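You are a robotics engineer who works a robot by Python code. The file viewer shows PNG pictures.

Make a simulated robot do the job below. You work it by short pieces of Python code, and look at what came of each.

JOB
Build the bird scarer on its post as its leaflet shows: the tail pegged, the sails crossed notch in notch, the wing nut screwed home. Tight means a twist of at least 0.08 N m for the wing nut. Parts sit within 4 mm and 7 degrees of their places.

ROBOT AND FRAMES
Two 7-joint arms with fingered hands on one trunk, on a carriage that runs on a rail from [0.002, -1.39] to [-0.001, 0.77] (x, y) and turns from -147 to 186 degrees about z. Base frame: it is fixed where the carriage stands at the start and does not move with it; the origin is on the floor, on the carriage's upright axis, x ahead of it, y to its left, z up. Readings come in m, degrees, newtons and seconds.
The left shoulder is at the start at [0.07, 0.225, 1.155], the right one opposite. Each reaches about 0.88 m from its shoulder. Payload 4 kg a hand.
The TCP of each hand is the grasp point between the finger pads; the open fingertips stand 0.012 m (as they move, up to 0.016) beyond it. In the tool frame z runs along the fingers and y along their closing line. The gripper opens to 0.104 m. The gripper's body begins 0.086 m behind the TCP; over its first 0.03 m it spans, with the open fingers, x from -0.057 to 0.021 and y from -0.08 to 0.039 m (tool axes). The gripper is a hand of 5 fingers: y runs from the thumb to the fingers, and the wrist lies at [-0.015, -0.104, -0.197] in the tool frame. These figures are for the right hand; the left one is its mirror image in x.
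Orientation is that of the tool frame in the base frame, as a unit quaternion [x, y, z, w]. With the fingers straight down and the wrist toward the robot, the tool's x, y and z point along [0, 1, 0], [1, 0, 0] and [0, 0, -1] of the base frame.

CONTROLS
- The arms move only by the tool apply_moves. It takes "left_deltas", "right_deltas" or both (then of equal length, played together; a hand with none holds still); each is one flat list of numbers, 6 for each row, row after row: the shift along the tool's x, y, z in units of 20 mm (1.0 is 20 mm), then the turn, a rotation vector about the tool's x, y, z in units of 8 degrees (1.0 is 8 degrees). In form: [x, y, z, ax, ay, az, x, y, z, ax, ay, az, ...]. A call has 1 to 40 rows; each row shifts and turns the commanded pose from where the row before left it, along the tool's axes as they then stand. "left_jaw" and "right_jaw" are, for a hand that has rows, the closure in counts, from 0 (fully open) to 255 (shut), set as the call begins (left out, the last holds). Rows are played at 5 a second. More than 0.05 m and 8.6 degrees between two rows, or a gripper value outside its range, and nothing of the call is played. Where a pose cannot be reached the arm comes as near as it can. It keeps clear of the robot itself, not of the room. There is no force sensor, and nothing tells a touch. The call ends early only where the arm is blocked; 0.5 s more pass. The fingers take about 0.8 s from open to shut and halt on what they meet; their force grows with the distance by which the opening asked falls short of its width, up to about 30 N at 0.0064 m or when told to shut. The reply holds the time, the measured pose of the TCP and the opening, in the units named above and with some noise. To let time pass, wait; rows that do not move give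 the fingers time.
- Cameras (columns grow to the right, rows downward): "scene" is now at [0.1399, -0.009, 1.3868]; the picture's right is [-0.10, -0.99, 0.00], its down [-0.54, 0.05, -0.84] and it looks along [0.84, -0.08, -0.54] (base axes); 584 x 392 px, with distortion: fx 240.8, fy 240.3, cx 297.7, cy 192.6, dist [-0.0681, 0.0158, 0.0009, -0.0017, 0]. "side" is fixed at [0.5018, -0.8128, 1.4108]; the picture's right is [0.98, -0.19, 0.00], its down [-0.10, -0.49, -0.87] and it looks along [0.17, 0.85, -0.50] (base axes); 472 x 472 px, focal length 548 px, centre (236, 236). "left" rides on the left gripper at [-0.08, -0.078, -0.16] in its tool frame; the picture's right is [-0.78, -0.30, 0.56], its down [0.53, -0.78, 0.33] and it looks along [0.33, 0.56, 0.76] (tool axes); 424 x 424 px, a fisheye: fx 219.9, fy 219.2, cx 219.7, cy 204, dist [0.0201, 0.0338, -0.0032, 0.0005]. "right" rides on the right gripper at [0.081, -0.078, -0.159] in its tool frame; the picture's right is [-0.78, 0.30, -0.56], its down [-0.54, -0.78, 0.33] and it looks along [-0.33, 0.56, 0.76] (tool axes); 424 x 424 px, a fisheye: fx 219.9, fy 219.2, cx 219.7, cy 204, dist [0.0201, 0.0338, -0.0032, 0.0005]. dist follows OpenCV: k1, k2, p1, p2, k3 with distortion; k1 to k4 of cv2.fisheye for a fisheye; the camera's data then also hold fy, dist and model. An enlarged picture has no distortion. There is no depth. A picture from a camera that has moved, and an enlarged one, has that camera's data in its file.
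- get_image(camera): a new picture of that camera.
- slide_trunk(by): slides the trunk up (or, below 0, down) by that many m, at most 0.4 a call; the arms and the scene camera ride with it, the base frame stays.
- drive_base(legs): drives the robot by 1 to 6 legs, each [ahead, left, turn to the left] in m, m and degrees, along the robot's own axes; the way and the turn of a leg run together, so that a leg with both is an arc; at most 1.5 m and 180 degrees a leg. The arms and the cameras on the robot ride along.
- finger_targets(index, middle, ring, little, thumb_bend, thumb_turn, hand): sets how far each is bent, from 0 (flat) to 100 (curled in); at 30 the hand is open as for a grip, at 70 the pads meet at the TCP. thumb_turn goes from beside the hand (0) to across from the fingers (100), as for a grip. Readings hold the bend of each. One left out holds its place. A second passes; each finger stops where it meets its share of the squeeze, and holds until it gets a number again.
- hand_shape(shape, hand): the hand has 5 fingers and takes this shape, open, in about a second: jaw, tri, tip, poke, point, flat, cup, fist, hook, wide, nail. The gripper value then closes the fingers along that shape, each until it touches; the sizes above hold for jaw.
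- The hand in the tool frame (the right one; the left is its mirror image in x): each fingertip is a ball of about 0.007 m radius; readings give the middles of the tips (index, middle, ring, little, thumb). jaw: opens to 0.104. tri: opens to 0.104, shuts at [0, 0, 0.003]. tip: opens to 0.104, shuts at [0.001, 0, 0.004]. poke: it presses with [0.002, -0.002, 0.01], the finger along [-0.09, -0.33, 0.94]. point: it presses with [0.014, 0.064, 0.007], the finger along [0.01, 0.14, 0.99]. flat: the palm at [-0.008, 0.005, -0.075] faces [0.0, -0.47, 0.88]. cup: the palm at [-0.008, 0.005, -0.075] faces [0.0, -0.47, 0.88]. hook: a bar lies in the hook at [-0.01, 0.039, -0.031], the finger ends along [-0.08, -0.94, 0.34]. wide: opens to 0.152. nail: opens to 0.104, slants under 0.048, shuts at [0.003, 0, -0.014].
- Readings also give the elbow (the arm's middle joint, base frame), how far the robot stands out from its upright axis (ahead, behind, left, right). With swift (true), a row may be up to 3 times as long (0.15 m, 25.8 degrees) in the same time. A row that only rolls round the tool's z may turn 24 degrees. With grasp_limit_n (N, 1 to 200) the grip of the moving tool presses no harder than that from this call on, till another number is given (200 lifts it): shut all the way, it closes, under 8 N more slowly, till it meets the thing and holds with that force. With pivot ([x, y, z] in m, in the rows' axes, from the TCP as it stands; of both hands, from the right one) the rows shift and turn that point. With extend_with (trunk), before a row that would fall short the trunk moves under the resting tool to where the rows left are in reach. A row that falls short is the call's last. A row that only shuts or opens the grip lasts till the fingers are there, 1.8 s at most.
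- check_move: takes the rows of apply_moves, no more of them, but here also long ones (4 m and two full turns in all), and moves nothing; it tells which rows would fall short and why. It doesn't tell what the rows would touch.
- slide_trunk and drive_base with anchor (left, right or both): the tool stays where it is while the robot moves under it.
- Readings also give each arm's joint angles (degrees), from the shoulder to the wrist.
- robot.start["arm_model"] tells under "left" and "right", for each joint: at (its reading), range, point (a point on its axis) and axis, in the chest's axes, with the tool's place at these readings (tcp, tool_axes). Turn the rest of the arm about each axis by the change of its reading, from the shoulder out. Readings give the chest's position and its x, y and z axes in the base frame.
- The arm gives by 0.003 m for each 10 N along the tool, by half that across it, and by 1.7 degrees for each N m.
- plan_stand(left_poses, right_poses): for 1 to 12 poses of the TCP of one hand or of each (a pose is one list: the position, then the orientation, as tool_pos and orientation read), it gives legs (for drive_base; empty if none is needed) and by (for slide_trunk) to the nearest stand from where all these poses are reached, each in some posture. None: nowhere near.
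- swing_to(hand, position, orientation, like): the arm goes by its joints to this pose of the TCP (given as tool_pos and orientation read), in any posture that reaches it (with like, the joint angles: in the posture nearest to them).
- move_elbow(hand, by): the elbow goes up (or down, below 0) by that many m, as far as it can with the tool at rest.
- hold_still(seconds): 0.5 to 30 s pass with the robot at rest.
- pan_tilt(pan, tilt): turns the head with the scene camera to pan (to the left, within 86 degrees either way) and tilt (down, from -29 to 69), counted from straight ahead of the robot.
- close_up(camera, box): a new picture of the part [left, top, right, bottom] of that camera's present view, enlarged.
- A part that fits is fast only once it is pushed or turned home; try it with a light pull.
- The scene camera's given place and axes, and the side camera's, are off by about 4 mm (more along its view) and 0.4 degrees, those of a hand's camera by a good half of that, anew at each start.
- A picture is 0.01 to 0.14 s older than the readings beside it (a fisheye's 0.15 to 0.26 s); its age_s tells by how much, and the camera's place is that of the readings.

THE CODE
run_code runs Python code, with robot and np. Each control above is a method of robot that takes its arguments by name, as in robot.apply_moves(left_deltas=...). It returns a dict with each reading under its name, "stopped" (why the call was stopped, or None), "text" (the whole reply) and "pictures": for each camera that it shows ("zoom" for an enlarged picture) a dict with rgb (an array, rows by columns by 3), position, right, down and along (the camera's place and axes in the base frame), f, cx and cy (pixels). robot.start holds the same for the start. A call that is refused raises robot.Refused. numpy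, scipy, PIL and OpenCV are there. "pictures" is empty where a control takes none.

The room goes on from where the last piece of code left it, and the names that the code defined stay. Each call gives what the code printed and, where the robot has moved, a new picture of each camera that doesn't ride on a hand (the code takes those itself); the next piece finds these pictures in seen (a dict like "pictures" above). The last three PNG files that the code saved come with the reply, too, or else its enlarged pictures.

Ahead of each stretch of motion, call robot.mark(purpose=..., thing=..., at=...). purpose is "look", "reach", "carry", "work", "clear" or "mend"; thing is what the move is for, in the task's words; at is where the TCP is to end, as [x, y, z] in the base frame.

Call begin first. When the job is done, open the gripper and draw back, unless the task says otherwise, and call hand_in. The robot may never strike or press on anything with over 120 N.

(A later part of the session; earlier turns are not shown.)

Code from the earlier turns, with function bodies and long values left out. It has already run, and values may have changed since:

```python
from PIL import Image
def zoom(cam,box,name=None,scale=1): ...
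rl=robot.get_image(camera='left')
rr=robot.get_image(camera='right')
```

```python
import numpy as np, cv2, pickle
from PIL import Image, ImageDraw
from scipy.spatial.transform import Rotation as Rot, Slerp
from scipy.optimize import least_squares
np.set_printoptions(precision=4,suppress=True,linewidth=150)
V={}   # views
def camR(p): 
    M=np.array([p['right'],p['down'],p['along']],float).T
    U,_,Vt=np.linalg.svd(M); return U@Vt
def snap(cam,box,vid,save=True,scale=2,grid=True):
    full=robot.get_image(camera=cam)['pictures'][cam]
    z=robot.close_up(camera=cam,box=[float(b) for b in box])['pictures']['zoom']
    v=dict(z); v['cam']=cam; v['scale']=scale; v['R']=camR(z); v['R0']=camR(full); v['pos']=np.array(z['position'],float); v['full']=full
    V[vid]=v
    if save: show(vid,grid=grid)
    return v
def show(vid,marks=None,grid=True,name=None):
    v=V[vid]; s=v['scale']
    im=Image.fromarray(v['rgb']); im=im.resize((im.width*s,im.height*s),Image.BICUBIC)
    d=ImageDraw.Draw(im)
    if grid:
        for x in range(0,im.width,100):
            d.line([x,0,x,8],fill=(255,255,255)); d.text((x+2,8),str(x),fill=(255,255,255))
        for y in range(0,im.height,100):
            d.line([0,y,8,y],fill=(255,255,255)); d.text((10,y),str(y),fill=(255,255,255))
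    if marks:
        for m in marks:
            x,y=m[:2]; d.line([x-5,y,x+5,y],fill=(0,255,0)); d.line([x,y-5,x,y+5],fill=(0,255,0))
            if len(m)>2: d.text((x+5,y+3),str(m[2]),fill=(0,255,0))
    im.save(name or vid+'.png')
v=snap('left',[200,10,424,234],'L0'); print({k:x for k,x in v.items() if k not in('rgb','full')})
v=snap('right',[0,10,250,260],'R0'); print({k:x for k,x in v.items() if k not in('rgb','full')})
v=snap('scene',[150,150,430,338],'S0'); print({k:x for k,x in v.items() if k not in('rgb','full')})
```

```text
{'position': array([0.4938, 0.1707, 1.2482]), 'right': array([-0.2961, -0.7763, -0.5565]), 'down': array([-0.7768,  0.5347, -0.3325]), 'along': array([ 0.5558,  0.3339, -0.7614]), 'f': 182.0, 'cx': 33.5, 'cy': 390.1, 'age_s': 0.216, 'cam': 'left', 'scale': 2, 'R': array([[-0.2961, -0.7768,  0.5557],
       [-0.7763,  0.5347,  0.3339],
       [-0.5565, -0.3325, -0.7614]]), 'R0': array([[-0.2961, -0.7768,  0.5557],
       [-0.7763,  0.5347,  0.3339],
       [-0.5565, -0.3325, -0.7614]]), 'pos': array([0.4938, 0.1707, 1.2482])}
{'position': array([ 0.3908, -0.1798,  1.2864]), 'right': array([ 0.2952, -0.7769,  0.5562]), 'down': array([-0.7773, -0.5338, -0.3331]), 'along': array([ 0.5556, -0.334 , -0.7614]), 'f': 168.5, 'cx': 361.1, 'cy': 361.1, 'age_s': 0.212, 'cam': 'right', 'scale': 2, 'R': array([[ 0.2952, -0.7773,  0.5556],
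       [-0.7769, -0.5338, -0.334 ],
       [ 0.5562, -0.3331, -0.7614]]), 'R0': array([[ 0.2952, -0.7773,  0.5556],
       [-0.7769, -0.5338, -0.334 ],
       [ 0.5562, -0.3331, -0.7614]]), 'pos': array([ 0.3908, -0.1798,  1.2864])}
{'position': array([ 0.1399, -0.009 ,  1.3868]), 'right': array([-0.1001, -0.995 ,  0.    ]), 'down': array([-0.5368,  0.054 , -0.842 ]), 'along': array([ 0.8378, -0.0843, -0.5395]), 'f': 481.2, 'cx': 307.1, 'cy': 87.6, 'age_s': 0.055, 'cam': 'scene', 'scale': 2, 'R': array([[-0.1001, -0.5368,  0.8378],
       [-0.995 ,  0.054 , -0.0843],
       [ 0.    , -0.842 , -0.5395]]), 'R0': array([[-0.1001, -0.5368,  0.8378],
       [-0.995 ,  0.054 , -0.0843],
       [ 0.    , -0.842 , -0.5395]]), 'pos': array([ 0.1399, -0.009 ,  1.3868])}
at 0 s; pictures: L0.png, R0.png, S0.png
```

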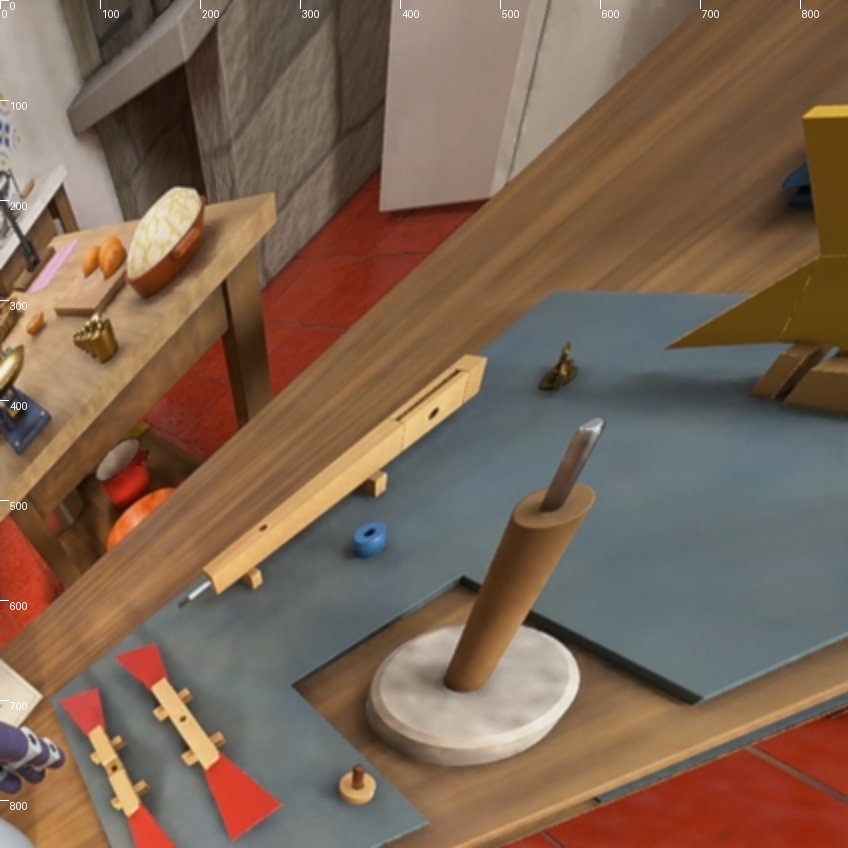

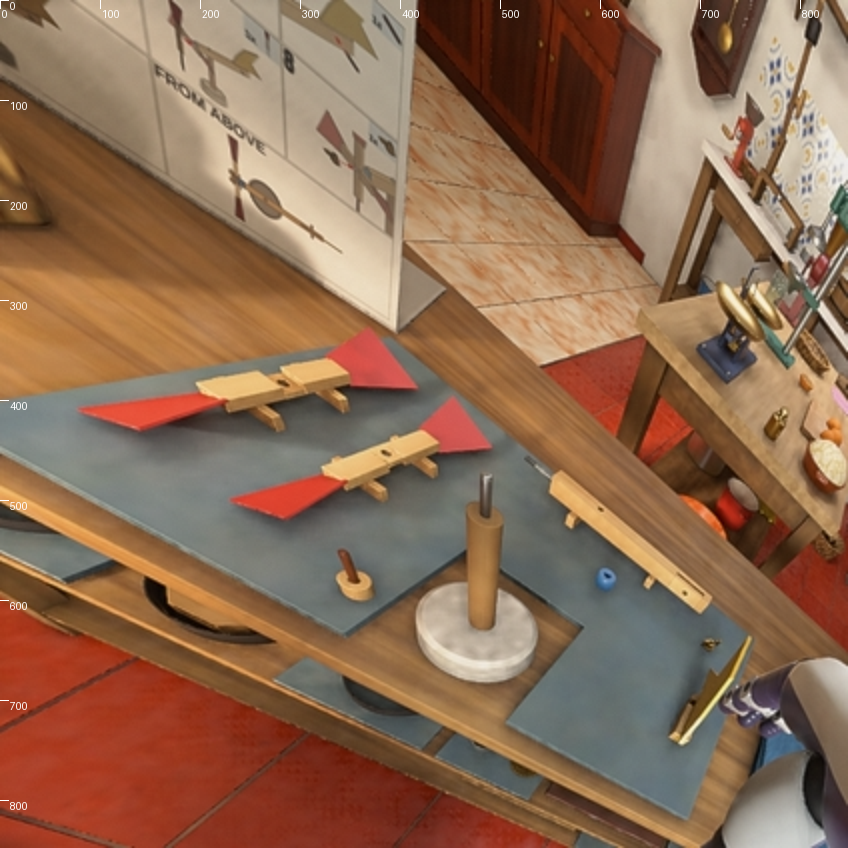

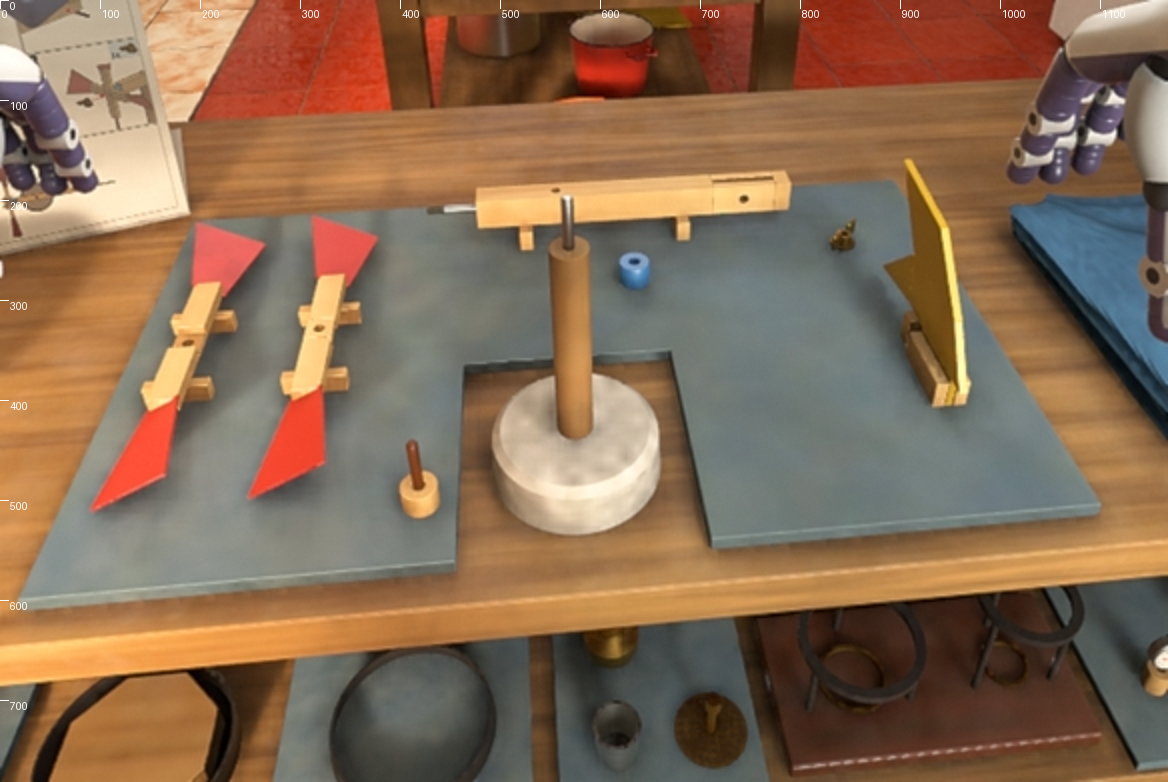

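```python
CORR={c:np.zeros(6) for c in('scene','side','left','right')}  # in camera frame: t(3), rotvec(3)
def campose(v,corr=None):
    c=(corr or CORR)[v['cam']]
    R=v['R']@Rot.from_rotvec(c[3:]).as_matrix(); p=v['pos']+v['R']@c[:3]
    return p,R
def ray(vid,x,y,corr=None):
    v=V[vid]; p,R=campose(v,corr); s=v['scale']
    d=np.array([(x/s-v['cx'])/v['f'],(y/s-v['cy'])/v.get('fy',v['f']),1.]); d=R@d
    return p,d/np.linalg.norm(d)
def proj(vid,P,corr=None):
    v=V[vid]; p,R=campose(v,corr); s=v['scale']
    q=(np.atleast_2d(P)-p)@R
    o=np.c_[(q[:,0]/q[:,2]*v['f']+v['cx'])*s,(q[:,1]/q[:,2]*v.get('fy',v['f'])+v['cy'])*s]
    return o[0] if np.ndim(P)==1 else o
def tri(obs,corr=None):
    A=np.zeros((3,3)); b=np.zeros(3); rs=[ray(*o,corr=corr) for o in obs]
    for p,d in rs:
        M=np.eye(3)-np.outer(d,d); A+=M; b+=M@p
    X=np.linalg.solve(A,b)
    return X,np.array([np.linalg.norm(np.cross(X-p,d)) for p,d in rs])*1000
def onz(vid,x,y,z):
    p,d=ray(vid,x,y); return p+d*(z-p[2])/d[2]
def onplane(vid,x,y,P0,n):
    p,d=ray(vid,x,y); return p+d*np.dot(np.array(P0)-p,n)/np.dot(d,n)
rough={
'pin':[('S0',567,197),('L0',594,424),('R0',487,475)],
'bhole':[('S0',556,190),('L0',263,528),('R0',602,508)],
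'phole':[('S0',744,198),('L0',433,414),('R0',690,593)],
'axle':[('S0',428,210),('L0',180,606),('R0',527,458)],
'spacer':[('S0',634,261),('L0',370,532),('R0',607,575)],
's1':[('S0',188,343),('L0',114,769),('R0',285,382)],
's2':[('S0',319,327),('L0',181,718),('R0',386,453)],
'peg':[('S0',412,443),('L0',358,768),('R0',342,552)],
'nut':[('S0',843,237),('L0',559,372),('R0',711,643)],
'mA':[('S0',465,366),('L0',292,685)],
'mB':[('S0',671,350),('L0',462,576),('R0',583,626)],
'mC':[('S0',712,538),('L0',700,697),('R0',507,722)],
'mD':[('S0',456,562),('L0',427,822),('R0',346,632)],
'mE':[('S0',1099,504),('R0',686,816)],
'mF':[('S0',895,181),('L0',553,291)],
'tailtip':[('S0',909,160),('R0',750,636)],
}
P={}
for k,o in rough.items():
    P[k],e=tri(o); print(k,P[k],e)
```

```text
pin [ 0.6263 -0.0284  1.0588] [1.0291 2.3068 3.0618]
bhole [ 0.9012 -0.0286  0.8838] [1.6374 1.7661 1.7851]
phole [ 0.8994 -0.2131  0.8633] [0.8621 0.2869 0.6143]
axle [0.8978 0.0914 0.8705] [0.8549 2.2168 2.7988]
spacer [ 0.8179 -0.0932  0.8577] [1.8127 3.2326 3.6639]
s1 [0.75   0.2741 0.8568] [0.779  1.1272 0.709 ]
s2 [0.7508 0.1705 0.863 ] [0.746  3.4408 3.4794]
peg [0.5925 0.081  0.8934] [0.8375 3.5703 3.5954]
nut [ 0.8582 -0.2988  0.8397] [2.5339 2.4826 3.2943]
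mA [0.7296 0.054  0.8299] [0.8871 0.8871]
mB [ 0.7246 -0.112   0.8355] [3.0662 3.3938 4.0528]
mC [ 0.5448 -0.115   0.8317] [0.9487 4.0407 4.3201]
mD [0.545  0.0562 0.8316] [1.6533 2.4268 2.2915]
mE [ 0.5376 -0.3767  0.8444] [4.2757 4.2757]
mF [ 0.9744 -0.3969  0.8243] [1.5372 1.5372]
tailtip [ 0.7568 -0.3033  0.9895] [0.7178 0.7178]
at 0 s; pictures: none, as the robot has not moved
```

```python
FULL={}
def refresh(cams=('scene','side','left','right')):
    for c in cams: FULL[c]=robot.get_image(camera=c)['pictures'][c]
def fullproj(cam,X,corr=None):
    f=FULL[cam]; c=(corr or CORR)[cam]; R0=camR(f); R=R0@Rot.from_rotvec(c[3:]).as_matrix(); p=np.array(f['position'])+R0@c[:3]
    q=(np.atleast_2d(X)-p)@R; x=q[:,0]/q[:,2]; y=q[:,1]/q[:,2]
    m=f.get('model')
    if m=='fisheye':
        rr=np.hypot(q[:,0],q[:,1]); th=np.arctan2(rr,q[:,2]); k=f['dist']
        td=th*(1+k[0]*th**2+k[1]*th**4+k[2]*th**6+k[3]*th**8); x=q[:,0]/rr*td; y=q[:,1]/rr*td
    elif m=='radial':
        k1,k2,p1,p2,k3=f['dist']; r2=x*x+y*y; g=1+k1*r2+k2*r2*r2+k3*r2**3
        x,y=x*g+2*p1*x*y+p2*(r2+2*x*x),y*g+p1*(r2+2*y*y)+2*p2*x*y
    o=np.c_[x*f['f']+f['cx'],y*f.get('fy',f['f'])+f['cy']]
    return o[0] if np.ndim(X)==1 else o
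VN=[0]
def look(cam,X,half,vid=None,scale=2,save=True,marks=None):
    """enlarged view around 3D point X, half width in m"""
    f=FULL[cam]; H,W=f['rgb'].shape[:2]; u,v=fullproj(cam,np.array(X,float))
    if not(0<u<W and 0<v<H): return None
    h=max(half/np.linalg.norm(np.array(X)-f['position'])*f['f'],5)
    box=[max(0,u-h),max(0,v-h),min(W,u+h),min(H,v+h)]
    z=robot.close_up(camera=cam,box=[float(b) for b in box])['pictures']['zoom']
    if vid is None: VN[0]+=1; vid='v%d'%VN[0]
    vv=dict(z); vv.update(cam=cam,scale=scale,R=camR(z),pos=np.array(z['position'],float)); V[vid]=vv
    if save: show(vid,marks=None if marks is None else [tuple(proj(vid,np.array(m))) for m in marks])
    return vid
MONT={}
def montage(name,items,cols=4,T=300,mark=False):
    """items: (label,cam,X,half). Tiles are re-projected to a virtual camera aimed at X with world-up."""
    rows=(len(items)+cols-1)//cols; im=Image.new('RGB',(cols*T,rows*T)); d=ImageDraw.Draw(im); tiles=[]
    for i,(lab,cam,X,half) in enumerate(items):
        X=np.array(X,float); ox,oy=(i%cols)*T,(i//cols)*T
        try: vid=look(cam,X,half*1.45,save=False)
        except robot.Refused as e: print(lab,cam,e); vid=None
        if vid is None: tiles.append(None); continue
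        v=V[vid]; p,R=campose(v); a=X-p; dist=np.linalg.norm(a); a/=dist
        r=np.cross(a,[0,0,1.]); r/=np.linalg.norm(r); dn=np.cross(a,r); Rv=np.c_[r,dn,a]; fv=T/2/(half/dist)
        Kv=np.array([[fv,0,T/2],[0,fv,T/2],[0,0,1]]); K=np.array([[v['f'],0,v['cx']],[0,v['f'],v['cy']],[0,0,1]])
        Hm=K@R.T@Rv@np.linalg.inv(Kv); S=np.array([[1,0,.5],[0,1,.5],[0,0,1]])
        t=cv2.warpPerspective(v['rgb'],np.linalg.inv(S)@Hm@S,(T,T),flags=cv2.INTER_CUBIC|cv2.WARP_INVERSE_MAP)
        im.paste(Image.fromarray(t),(ox,oy)); tiles.append((vid,Hm,ox,oy,lab,t))
        d.text((ox+3,oy+3),f'{lab} {cam} ({ox+T//2},{oy+T//2})',fill=(0,255,0))
        cx,cy=ox+T//2,oy+T//2
        for s in(-1,1):
            d.line([cx+s*(T//2-14),cy,cx+s*T//2,cy],fill=(0,255,0)); d.line([cx,cy+s*(T//2-14),cx,cy+s*T//2],fill=(0,255,0))
        if mark:
            d.line([cx-3,cy,cx+3,cy],fill=(0,255,0)); d.line([cx,cy-3,cx,cy+3],fill=(0,255,0))
        d.rectangle([ox,oy,ox+T-1,oy+T-1],outline=(0,0,0))
    MONT[name]=(tiles,cols,T,im); im.save(name+'.png')
def mo(name,x,y):
    tiles,cols,T,_=MONT[name]; vid,Hm,ox,oy,lab,_=tiles[int(y//T)*cols+int(x//T)]
    q=Hm@np.array([x-ox,y-oy,1.]); s=V[vid]['scale']; return (vid,q[0]/q[2]*s,q[1]/q[2]*s)
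def mproj(name,i,X):
    tiles,cols,T,_=MONT[name]; vid,Hm,ox,oy,lab,_=tiles[i]
    uv=np.atleast_2d(proj(vid,np.atleast_2d(X)))/V[vid]['scale']; q=np.c_[uv,np.ones(len(uv))]@np.linalg.inv(Hm).T
    return q[:,:2]/q[:,2:]+[ox,oy]
refresh()
C4=('scene','side','left','right')
montage('m1',[(k,c,P[k],0.02) for k in('pin','bhole','phole') for c in C4])
montage('m2',[(k,c,P[k],0.02) for k in('spacer','s1','s2') for c in C4])
montage('m3',[(k,c,P[k],0.02) for k in('mB','mC','mD') for c in C4])
```

```text
at 0 s; pictures: m1.png, m2.png, m3.png
```

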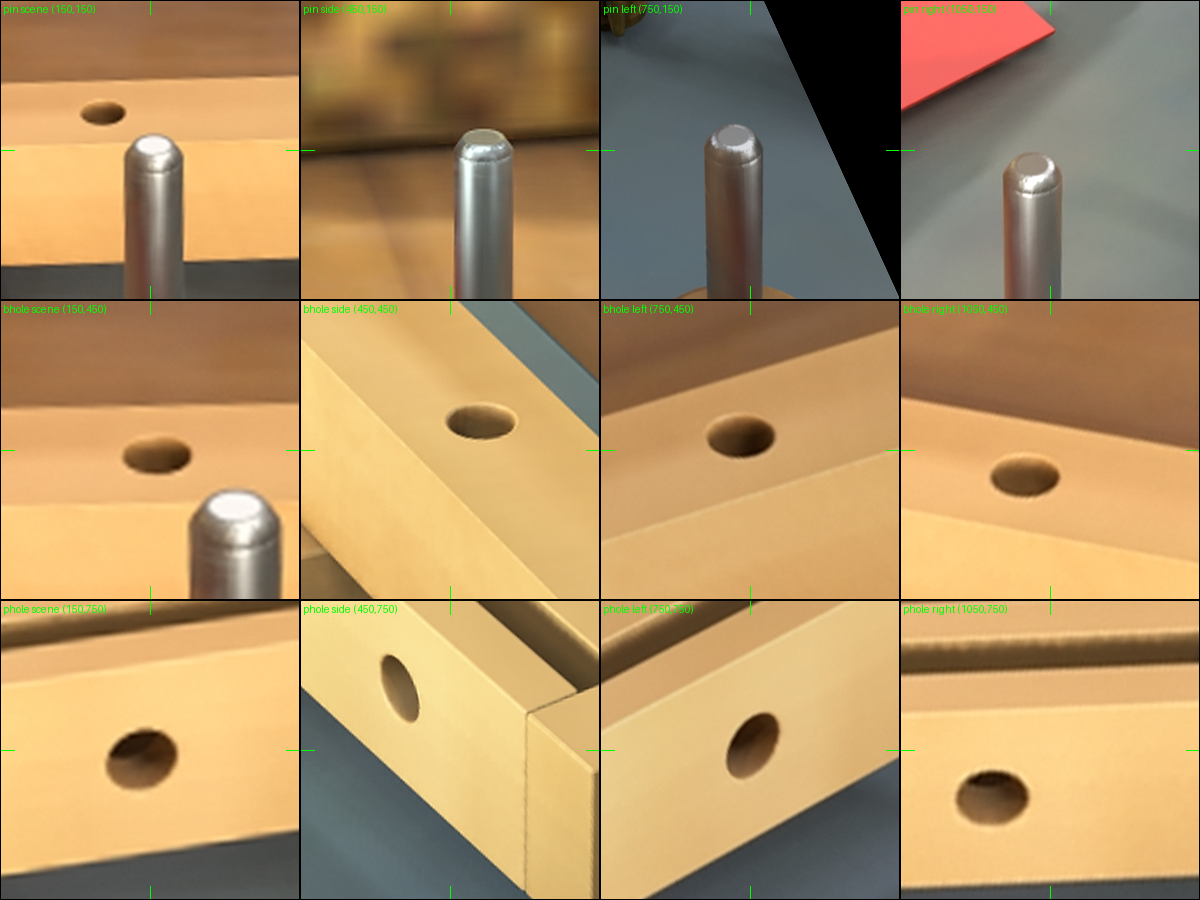

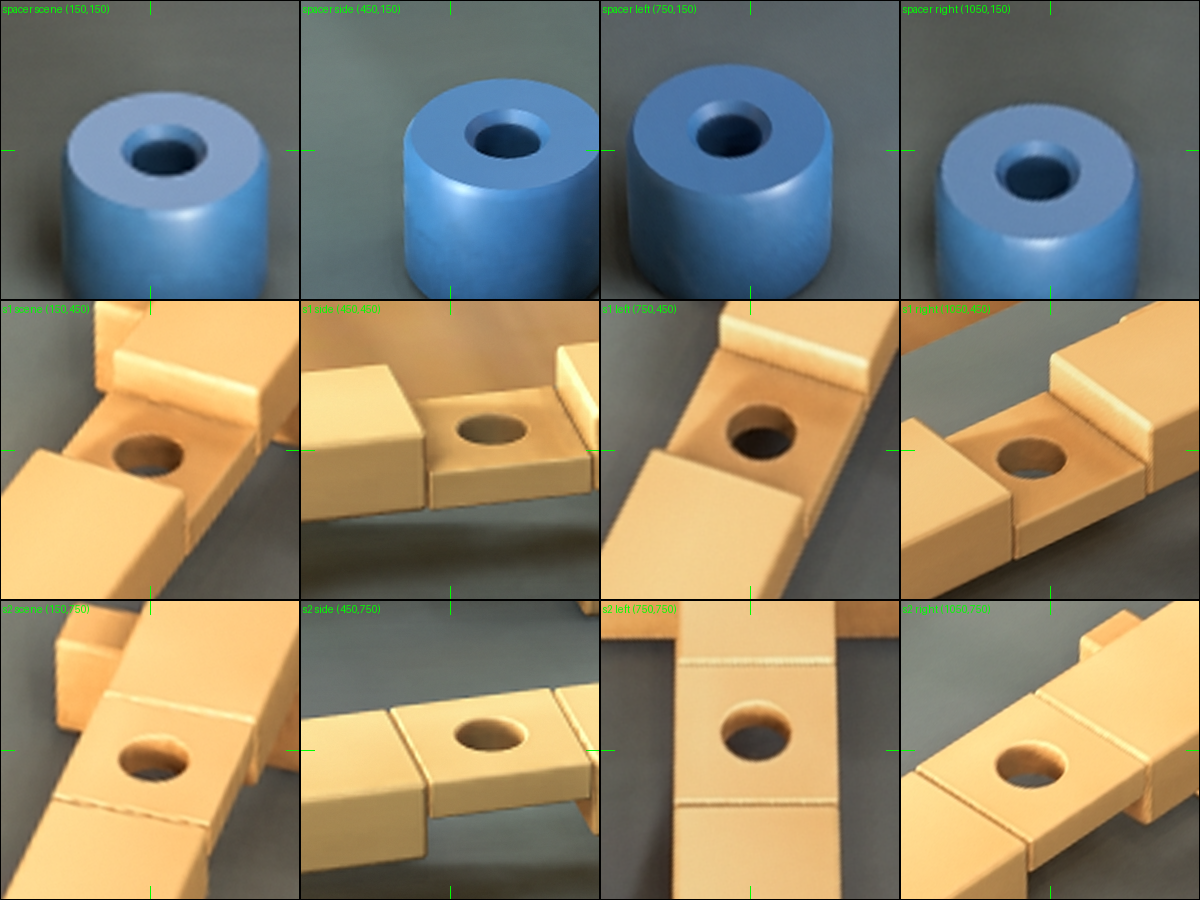

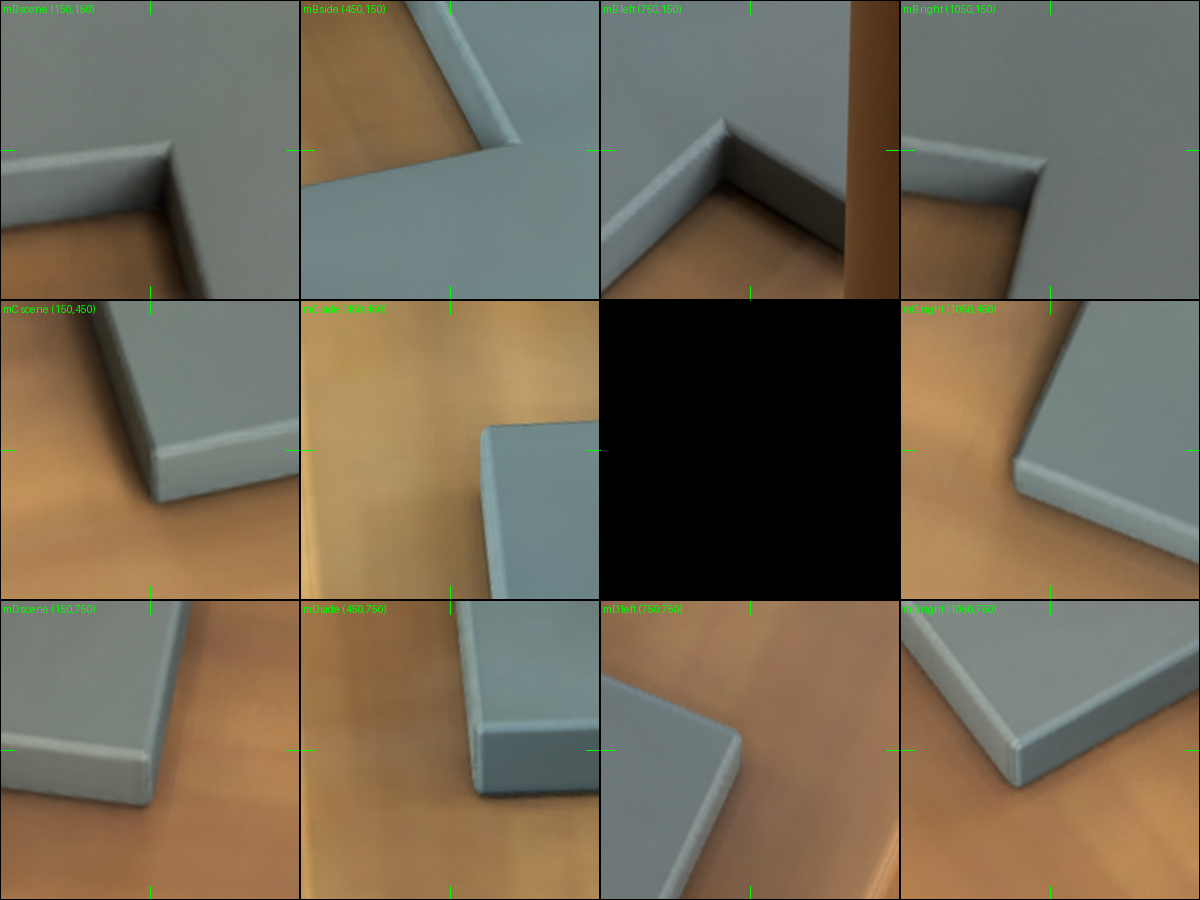

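```python
OBS={}
def add(k,name,*xy):
    for x,y in xy: OBS.setdefault(k,[]).append(mo(name,x,y))
add('pin','m1',(153.5,145),(483.5,137),(734,135),(1032,164))
add('bhole','m1',(157,455),(481,421.5),(741,436),(1025,475.5))
add('phole','m1',(142,759),(400,688),(753,745),(992,797.5))
add('spacer','m2',(164,150),(507,133.5),(729.5,129),(1038,170.5))
add('s1','m2',(148,456),(492,429.5),(762,432),(1032,457.5))
add('s2','m2',(153.5,758),(491,734),(756,731),(1032,764))
add('mB','m3',(172,143),(521,143),(724,118),(1047,160))
add('mC','m3',(157,447),(488,428),(1019,458))
add('mD','m3',(146,750),(482,722),(736,734),(1017,741))
SIG={'scene':(0.004,0.4),'side':(0.004,0.4),'left':(0.0023,0.23),'right':(0.0023,0.23)}
KNOWN={}  # name:(X,sigma)
def bundle(verbose=True,sig=0.00025):
    keys=[k for k in OBS if len(OBS[k])>=2 or k in KNOWN]
    X0=np.array([KNOWN[k][0] if k in KNOWN else tri(OBS[k])[0] for k in keys])
    def unpack(x): return {c:x[6*i:6*i+6] for i,c in enumerate(C4)},x[24:].reshape(-1,3)
    def res(x):
        cr,X=unpack(x); r=[]
        for c in C4: r+=list(cr[c][:3]/SIG[c][0])+list(cr[c][3:]/np.radians(SIG[c][1]))
        for k,Xk in zip(keys,X):
            if k in KNOWN: r+=list((Xk-KNOWN[k][0])/KNOWN[k][1])
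            for o in OBS[k]:
                p,d=ray(*o,corr=cr); s=sig if V[o[0]]['cam']=='side' else sig*1.6
                r+=list(np.cross(Xk-p,d)/s)
        return np.array(r)
    s=least_squares(res,np.r_[np.concatenate([CORR[c] for c in C4]),X0.ravel()],x_scale=0.001)
    cr,X=unpack(s.x)
    for c in C4:
        CORR[c]=cr[c].copy()
        if verbose: print(c,cr[c][:3]*1000,np.degrees(cr[c][3:]))
    for k,Xk in zip(keys,X):
        P[k]=Xk.copy()
        if verbose: print(k,Xk,np.round([np.linalg.norm(np.cross(Xk-ray(*o)[0],ray(*o)[1]))*1000 for o in OBS[k]],2))
bundle()
P['mE']=np.array([0.545,-0.385,0.831]);P['mG']=onz('S0',20,600,0.831);P['mH']=onz('S0',190,218,0.831)
montage('m1',[(k,c,P[k],0.025) for k in('nut','peg','tailtip') for c in C4])
montage('m2',[(k,c,P[k],0.03) for k in('mE','mG','mF') for c in C4])
montage('m3',[(k,c,P[k],0.025) for k in('mA','axle','mH') for c in C4])
```

```text
scene [0.9251 1.8009 3.2788] [ 0.0833 -0.2131  0.1089]
side [-2.9068  0.1648 -0.1962] [-0.1628 -0.0409  0.3056]
left [-0.5641  2.3169  0.0802] [-0.0584 -0.045   0.1458]
right [ 2.6082 -1.3154  0.3549] [ 0.0652  0.1311 -0.0615]
pin [ 0.6278 -0.0278  1.0576] [0.03 0.01 0.05 0.06]
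bhole [ 0.9032 -0.0273  0.8814] [0.05 0.03 0.02 0.05]
phole [ 0.8919 -0.2069  0.8666] [0.11 0.   0.03 0.09]
spacer [ 0.8225 -0.0931  0.8538] [0.03 0.03 0.08 0.08]
s1 [0.7529 0.2767 0.8538] [0.12 0.02 0.06 0.09]
s2 [0.7533 0.172  0.8599] [0.08 0.03 0.02 0.13]
mB [ 0.7299 -0.1133  0.8318] [0.2  0.08 0.1  0.1 ]
mC [ 0.5454 -0.1137  0.832 ] [0.15 0.05 0.08]
mD [0.5451 0.058  0.8323] [0.1  0.02 0.06 0.2 ]
at 0 s; pictures: m1.png, m2.png, m3.png
```

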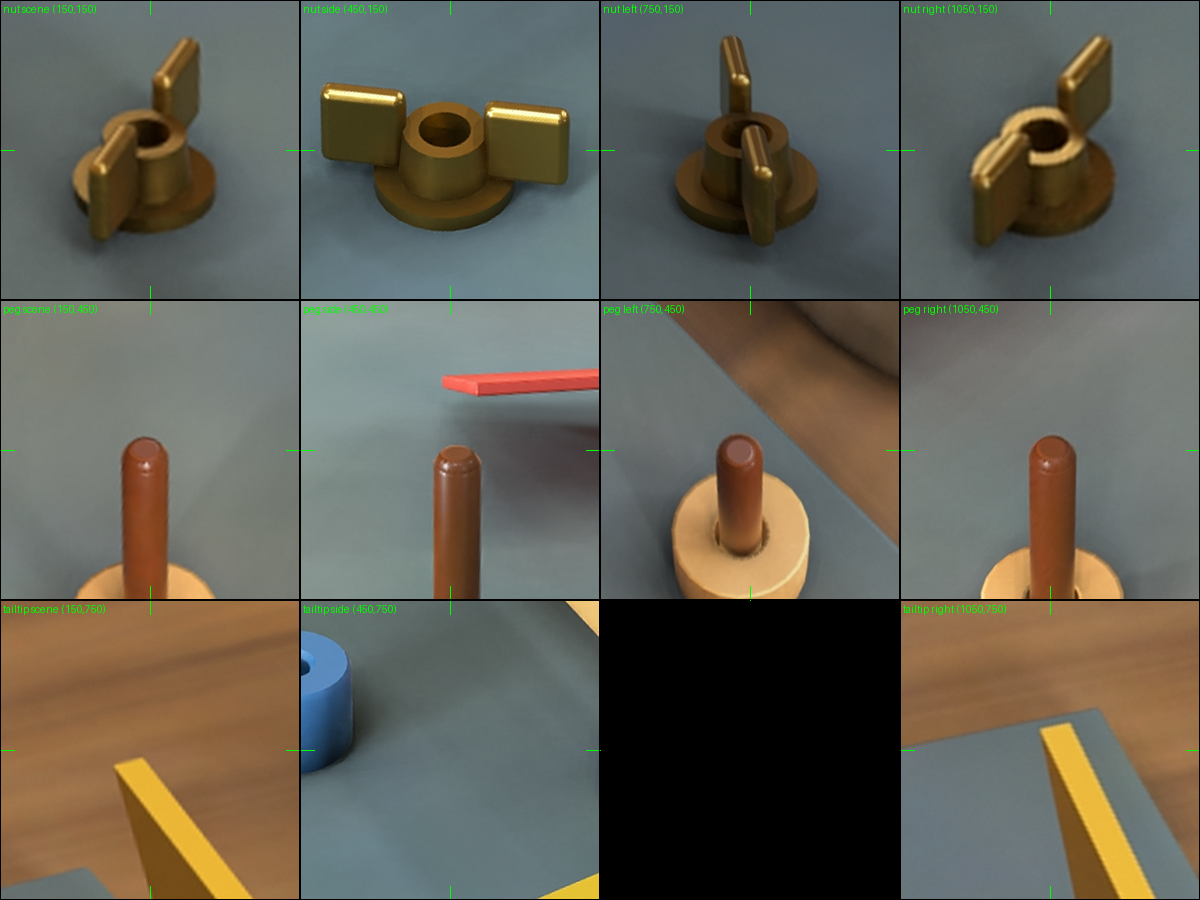

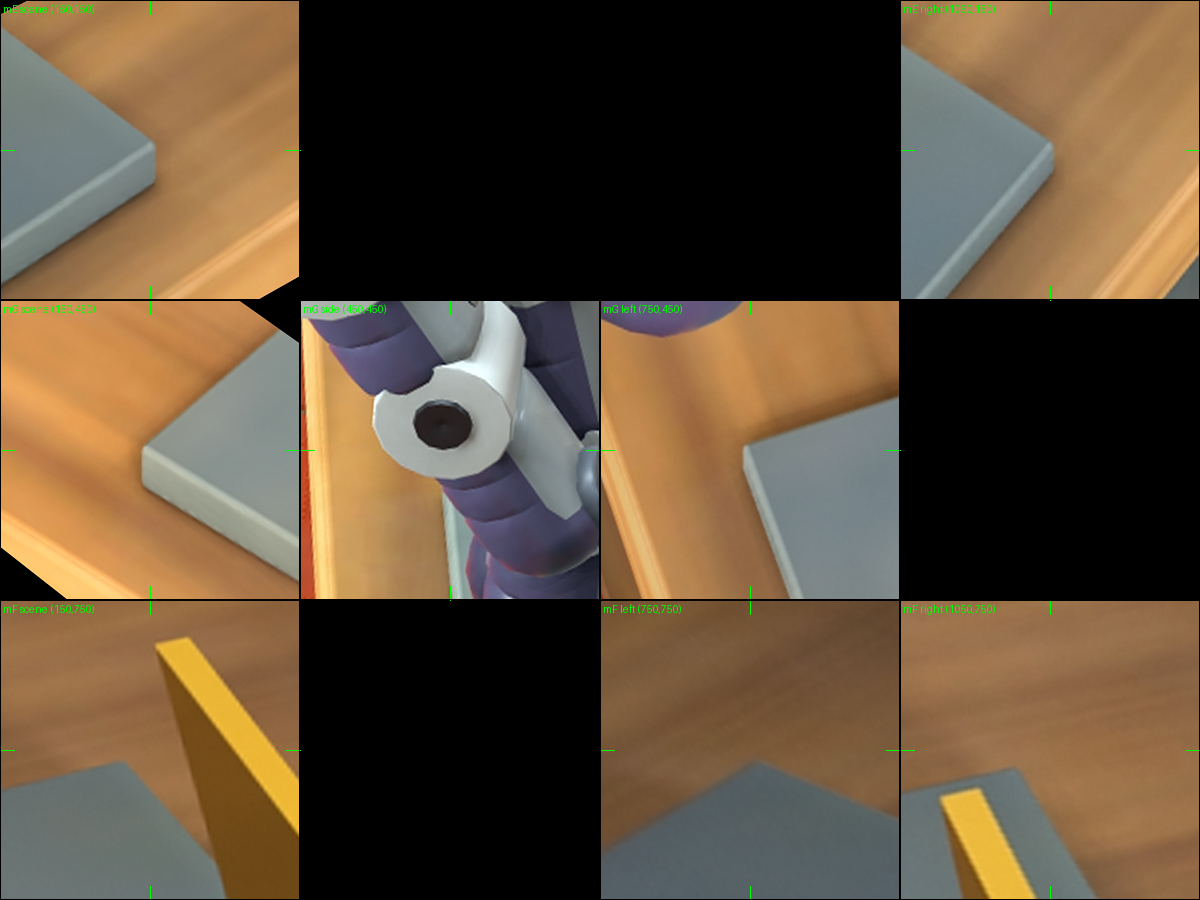

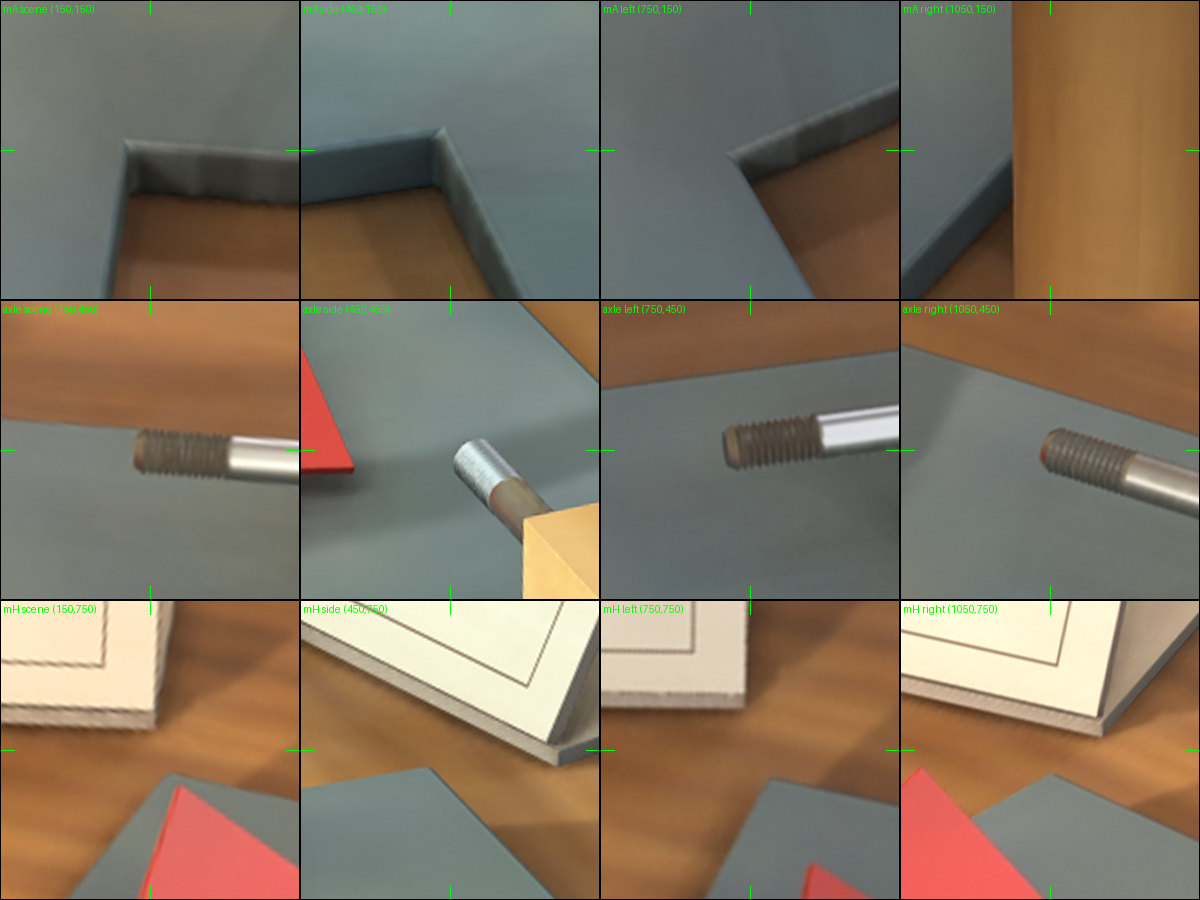

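```python
add('nut','m1',(145.5,133),(445,129),(746.5,133),(1044,135.5))
add('peg','m1',(145,448),(457,454),(740,452),(1052,447))
add('mE','m2',(152,144),(1050,145))
add('mG','m2',(146,450),(747,447))
add('mF','m2',(122,762),(756,762),(1016,768))
add('mA','m3',(126,140),(443,128),(726,153))
add('axle','m3',(134,451),(725,449),(1042,444))
add('mH','m3',(172,773),(429,768),(770,778),(1054,774))
add('leafc','m3',(104,665),(528,686),(693,652),(1057,665))
bundle()
look('side',[0.72,-0.30,0.90],0.11,'T1')
look('scene',[0.72,-0.30,0.90],0.11,'T2')
look('right',[0.72,-0.30,0.90],0.11,'T3')
```

```text
scene [1.141  1.8659 3.1779] [ 0.0887 -0.2363  0.1021]
side [-3.095   0.0892 -0.0502] [-0.1653 -0.0298  0.3097]
left [-0.5718  2.3575  0.161 ] [-0.0457 -0.0457  0.157 ]
right [ 2.7141 -1.3751  0.3621] [ 0.064   0.1223 -0.0736]
pin [ 0.6278 -0.0278  1.0576] [0.03 0.02 0.03 0.03]
bhole [ 0.9032 -0.0272  0.8814] [0.09 0.03 0.06 0.03]
phole [ 0.8919 -0.2068  0.8667] [0.07 0.02 0.05 0.07]
spacer [ 0.8225 -0.0931  0.8538] [0.06 0.02 0.05 0.11]
s1 [0.753  0.2768 0.8537] [0.22 0.04 0.17 0.03]
s2 [0.7533 0.1721 0.8599] [0.15 0.01 0.07 0.11]
mB [ 0.7299 -0.1132  0.8318] [0.19 0.09 0.12 0.06]
mC [ 0.5454 -0.1137  0.832 ] [0.11 0.03 0.06]
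mD [0.5451 0.058  0.8323] [0.04 0.05 0.07 0.24]
nut [ 0.8579 -0.2977  0.8437] [0.06 0.03 0.09 0.12]
peg [0.5939 0.0821 0.892 ] [0.14 0.06 0.06 0.08]
mE [ 0.5454 -0.3856  0.832 ] [0.12 0.12]
mG [0.5449 0.3308 0.8303] [0. 0.]
mF [ 0.9631 -0.3854  0.8307] [0.1  0.08 0.09]
mA [0.7296 0.0583 0.8317] [0.13 0.09 0.23]
axle [0.9014 0.0949 0.8679] [0.32 0.12 0.21]
mH [0.9615 0.3308 0.8314] [0.22 0.06 0.3  0.17]
leafc [0.9891 0.3546 0.8314] [0.11 0.06 0.17 0.14]
at 0 s; pictures: T1.png, T2.png, T3.png
```

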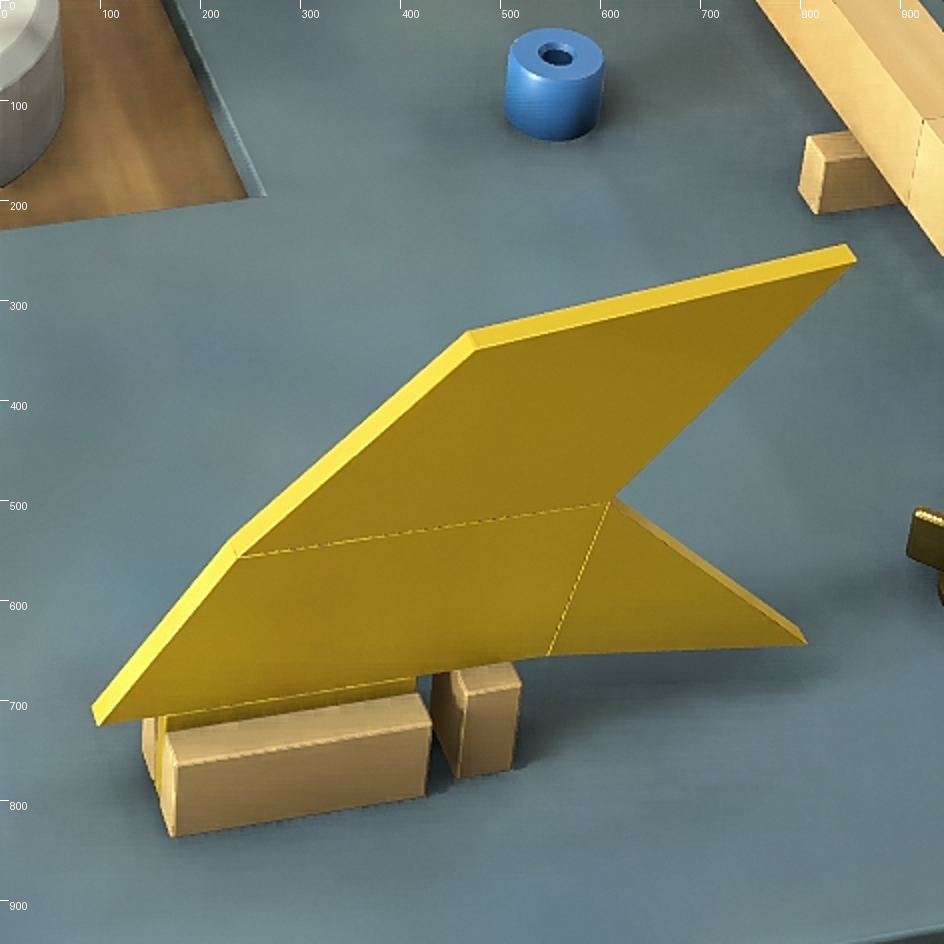

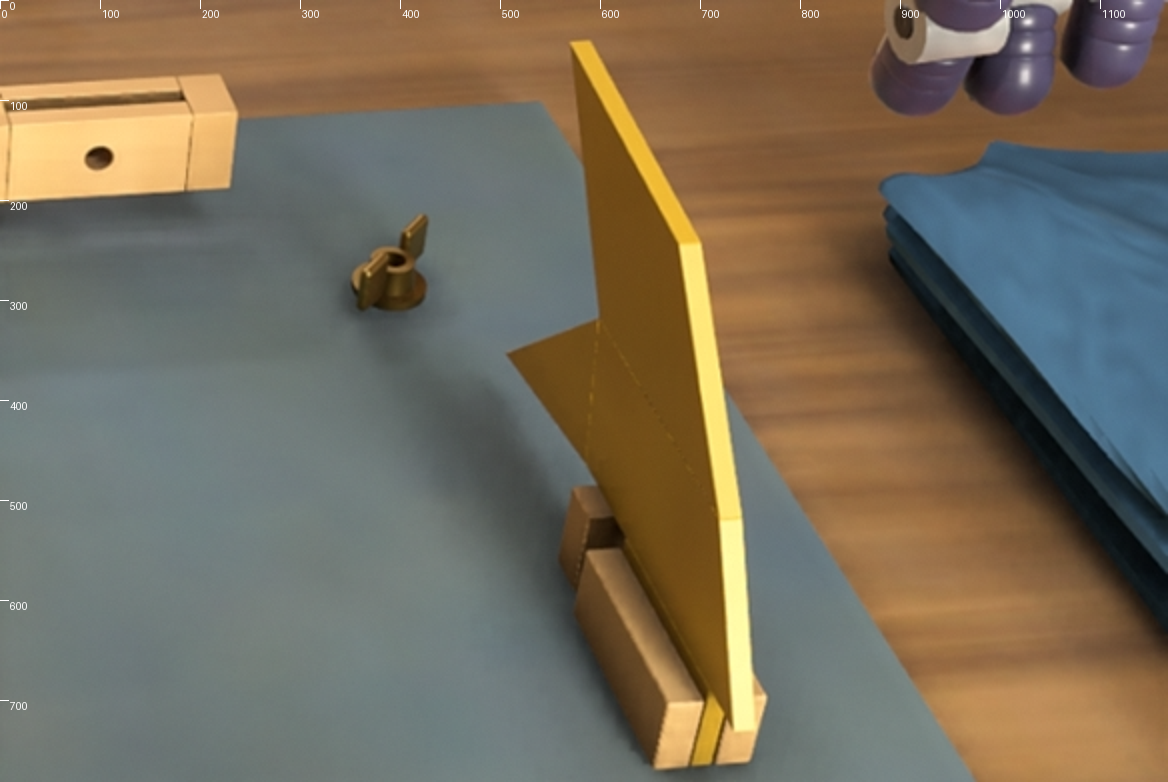

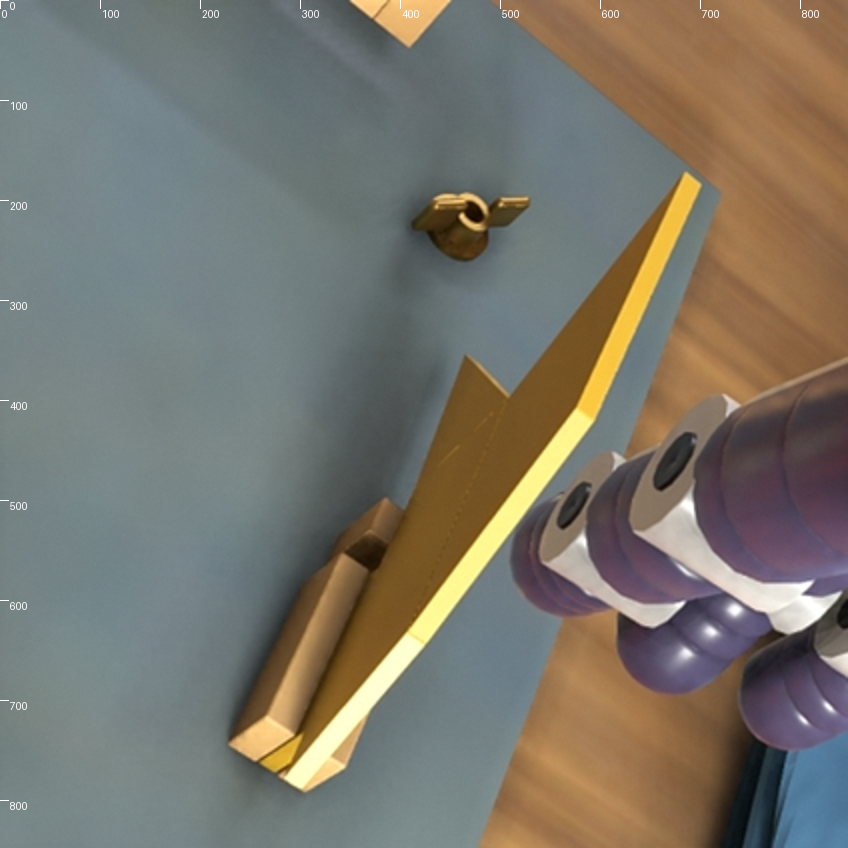

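```python
for k,o in {
 'tip+':[('T1',847,244),('T2',571,42),('T3',685,171)],'tip-':[('T1',857,260),('T2',589,41),('T3',701,182)],
 'sh+':[('T1',468,331),('T2',680,243),('T3',577,407)],'sh-':[('T1',477,350),('T2',701,242),('T3',596,418)],
 'kn+':[('T1',230,540),('T2',720,519),('T3',408,632)],'kn-':[('T1',238,558),('T2',741,518),('T3',426,643)],
 'nose+':[('T1',92,708),('T2',735,731),('T3',285,779)],'nose-':[('T1',99,726),('T2',755,730),('T3',302,790)],
 'low+':[('T1',799,627),('T2',506,354),('T3',466,355)]}.items():
    X,e=tri(o); P['t_'+k]=X; print(k,X,e)
a=P['t_nose-'];b=P['t_tip-']; u=b-a;u[2]=0;u/=np.linalg.norm(u);n=np.array([-u[1],u[0],0]); print(u,np.degrees(np.arctan2(u[1],u[0])))
for xy in[(99,726),(167,716),(416,677),(548,655),(807,643),(610,501),(238,558),(477,350),(857,260)]:
    X=onplane('T1',*xy,a,n); print(xy,X,np.dot(X-a,u),X[2]-a[2])
look('scene',[0.9,-0.07,0.87],0.2,'B1');look('side',[0.9,-0.09,0.87],0.11,'B2');look('left',[0.9,-0.07,0.87],0.16,'B3')
```

```text
tip+ [ 0.7942 -0.314   0.9642] [0.1295 0.1944 0.1272]
tip- [ 0.7942 -0.3193  0.9644] [0.1291 0.2292 0.3567]
sh+ [ 0.7097 -0.3142  0.9548] [0.0163 0.0552 0.0516]
sh- [ 0.7099 -0.32    0.9548] [0.3682 0.1299 0.4891]
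kn+ [ 0.6596 -0.3143  0.9047] [0.0211 0.1328 0.1149]
kn- [ 0.6598 -0.3198  0.9046] [0.0592 0.122  0.1191]
nose+ [ 0.6296 -0.3146  0.8603] [0.0433 0.2336 0.2184]
nose- [ 0.6297 -0.32    0.8601] [0.2075 0.2188 0.3935]
low+ [ 0.7987 -0.3142  0.8498] [0.3545 0.1732 0.3138]
[1.    0.004 0.   ] 0.23168291596724896
(99, 726) [ 0.6299 -0.32    0.8602] 0.00016987647641926855 0.00013918320331407497
(167, 716) [ 0.6454 -0.3199  0.8599] 0.015694014330247672 -0.0001409012993219827
(416, 677) [ 0.7032 -0.3197  0.8597] 0.07352110324902264 -0.0004265631422053495
(548, 655) [ 0.7345 -0.3196  0.8599] 0.10478721180338069 -0.0001563867143116182
(807, 643) [ 0.7986 -0.3193  0.8503] 0.1688530767458147 -0.009811879813451885
(610, 501) [ 0.7446 -0.3195  0.9048] 0.11491948349251231 0.04469929097113379
(238, 558) [ 0.6598 -0.3199  0.9047] 0.03008180806125539 0.044597250566349445
(477, 350) [ 0.7098 -0.3196  0.9542] 0.08009935914004328 0.09410637468610783
(857, 260) [ 0.7941 -0.3193  0.9643] 0.16441411293264216 0.10416399530821574
at 0 s; pictures: B1.png, B2.png, B3.png
```

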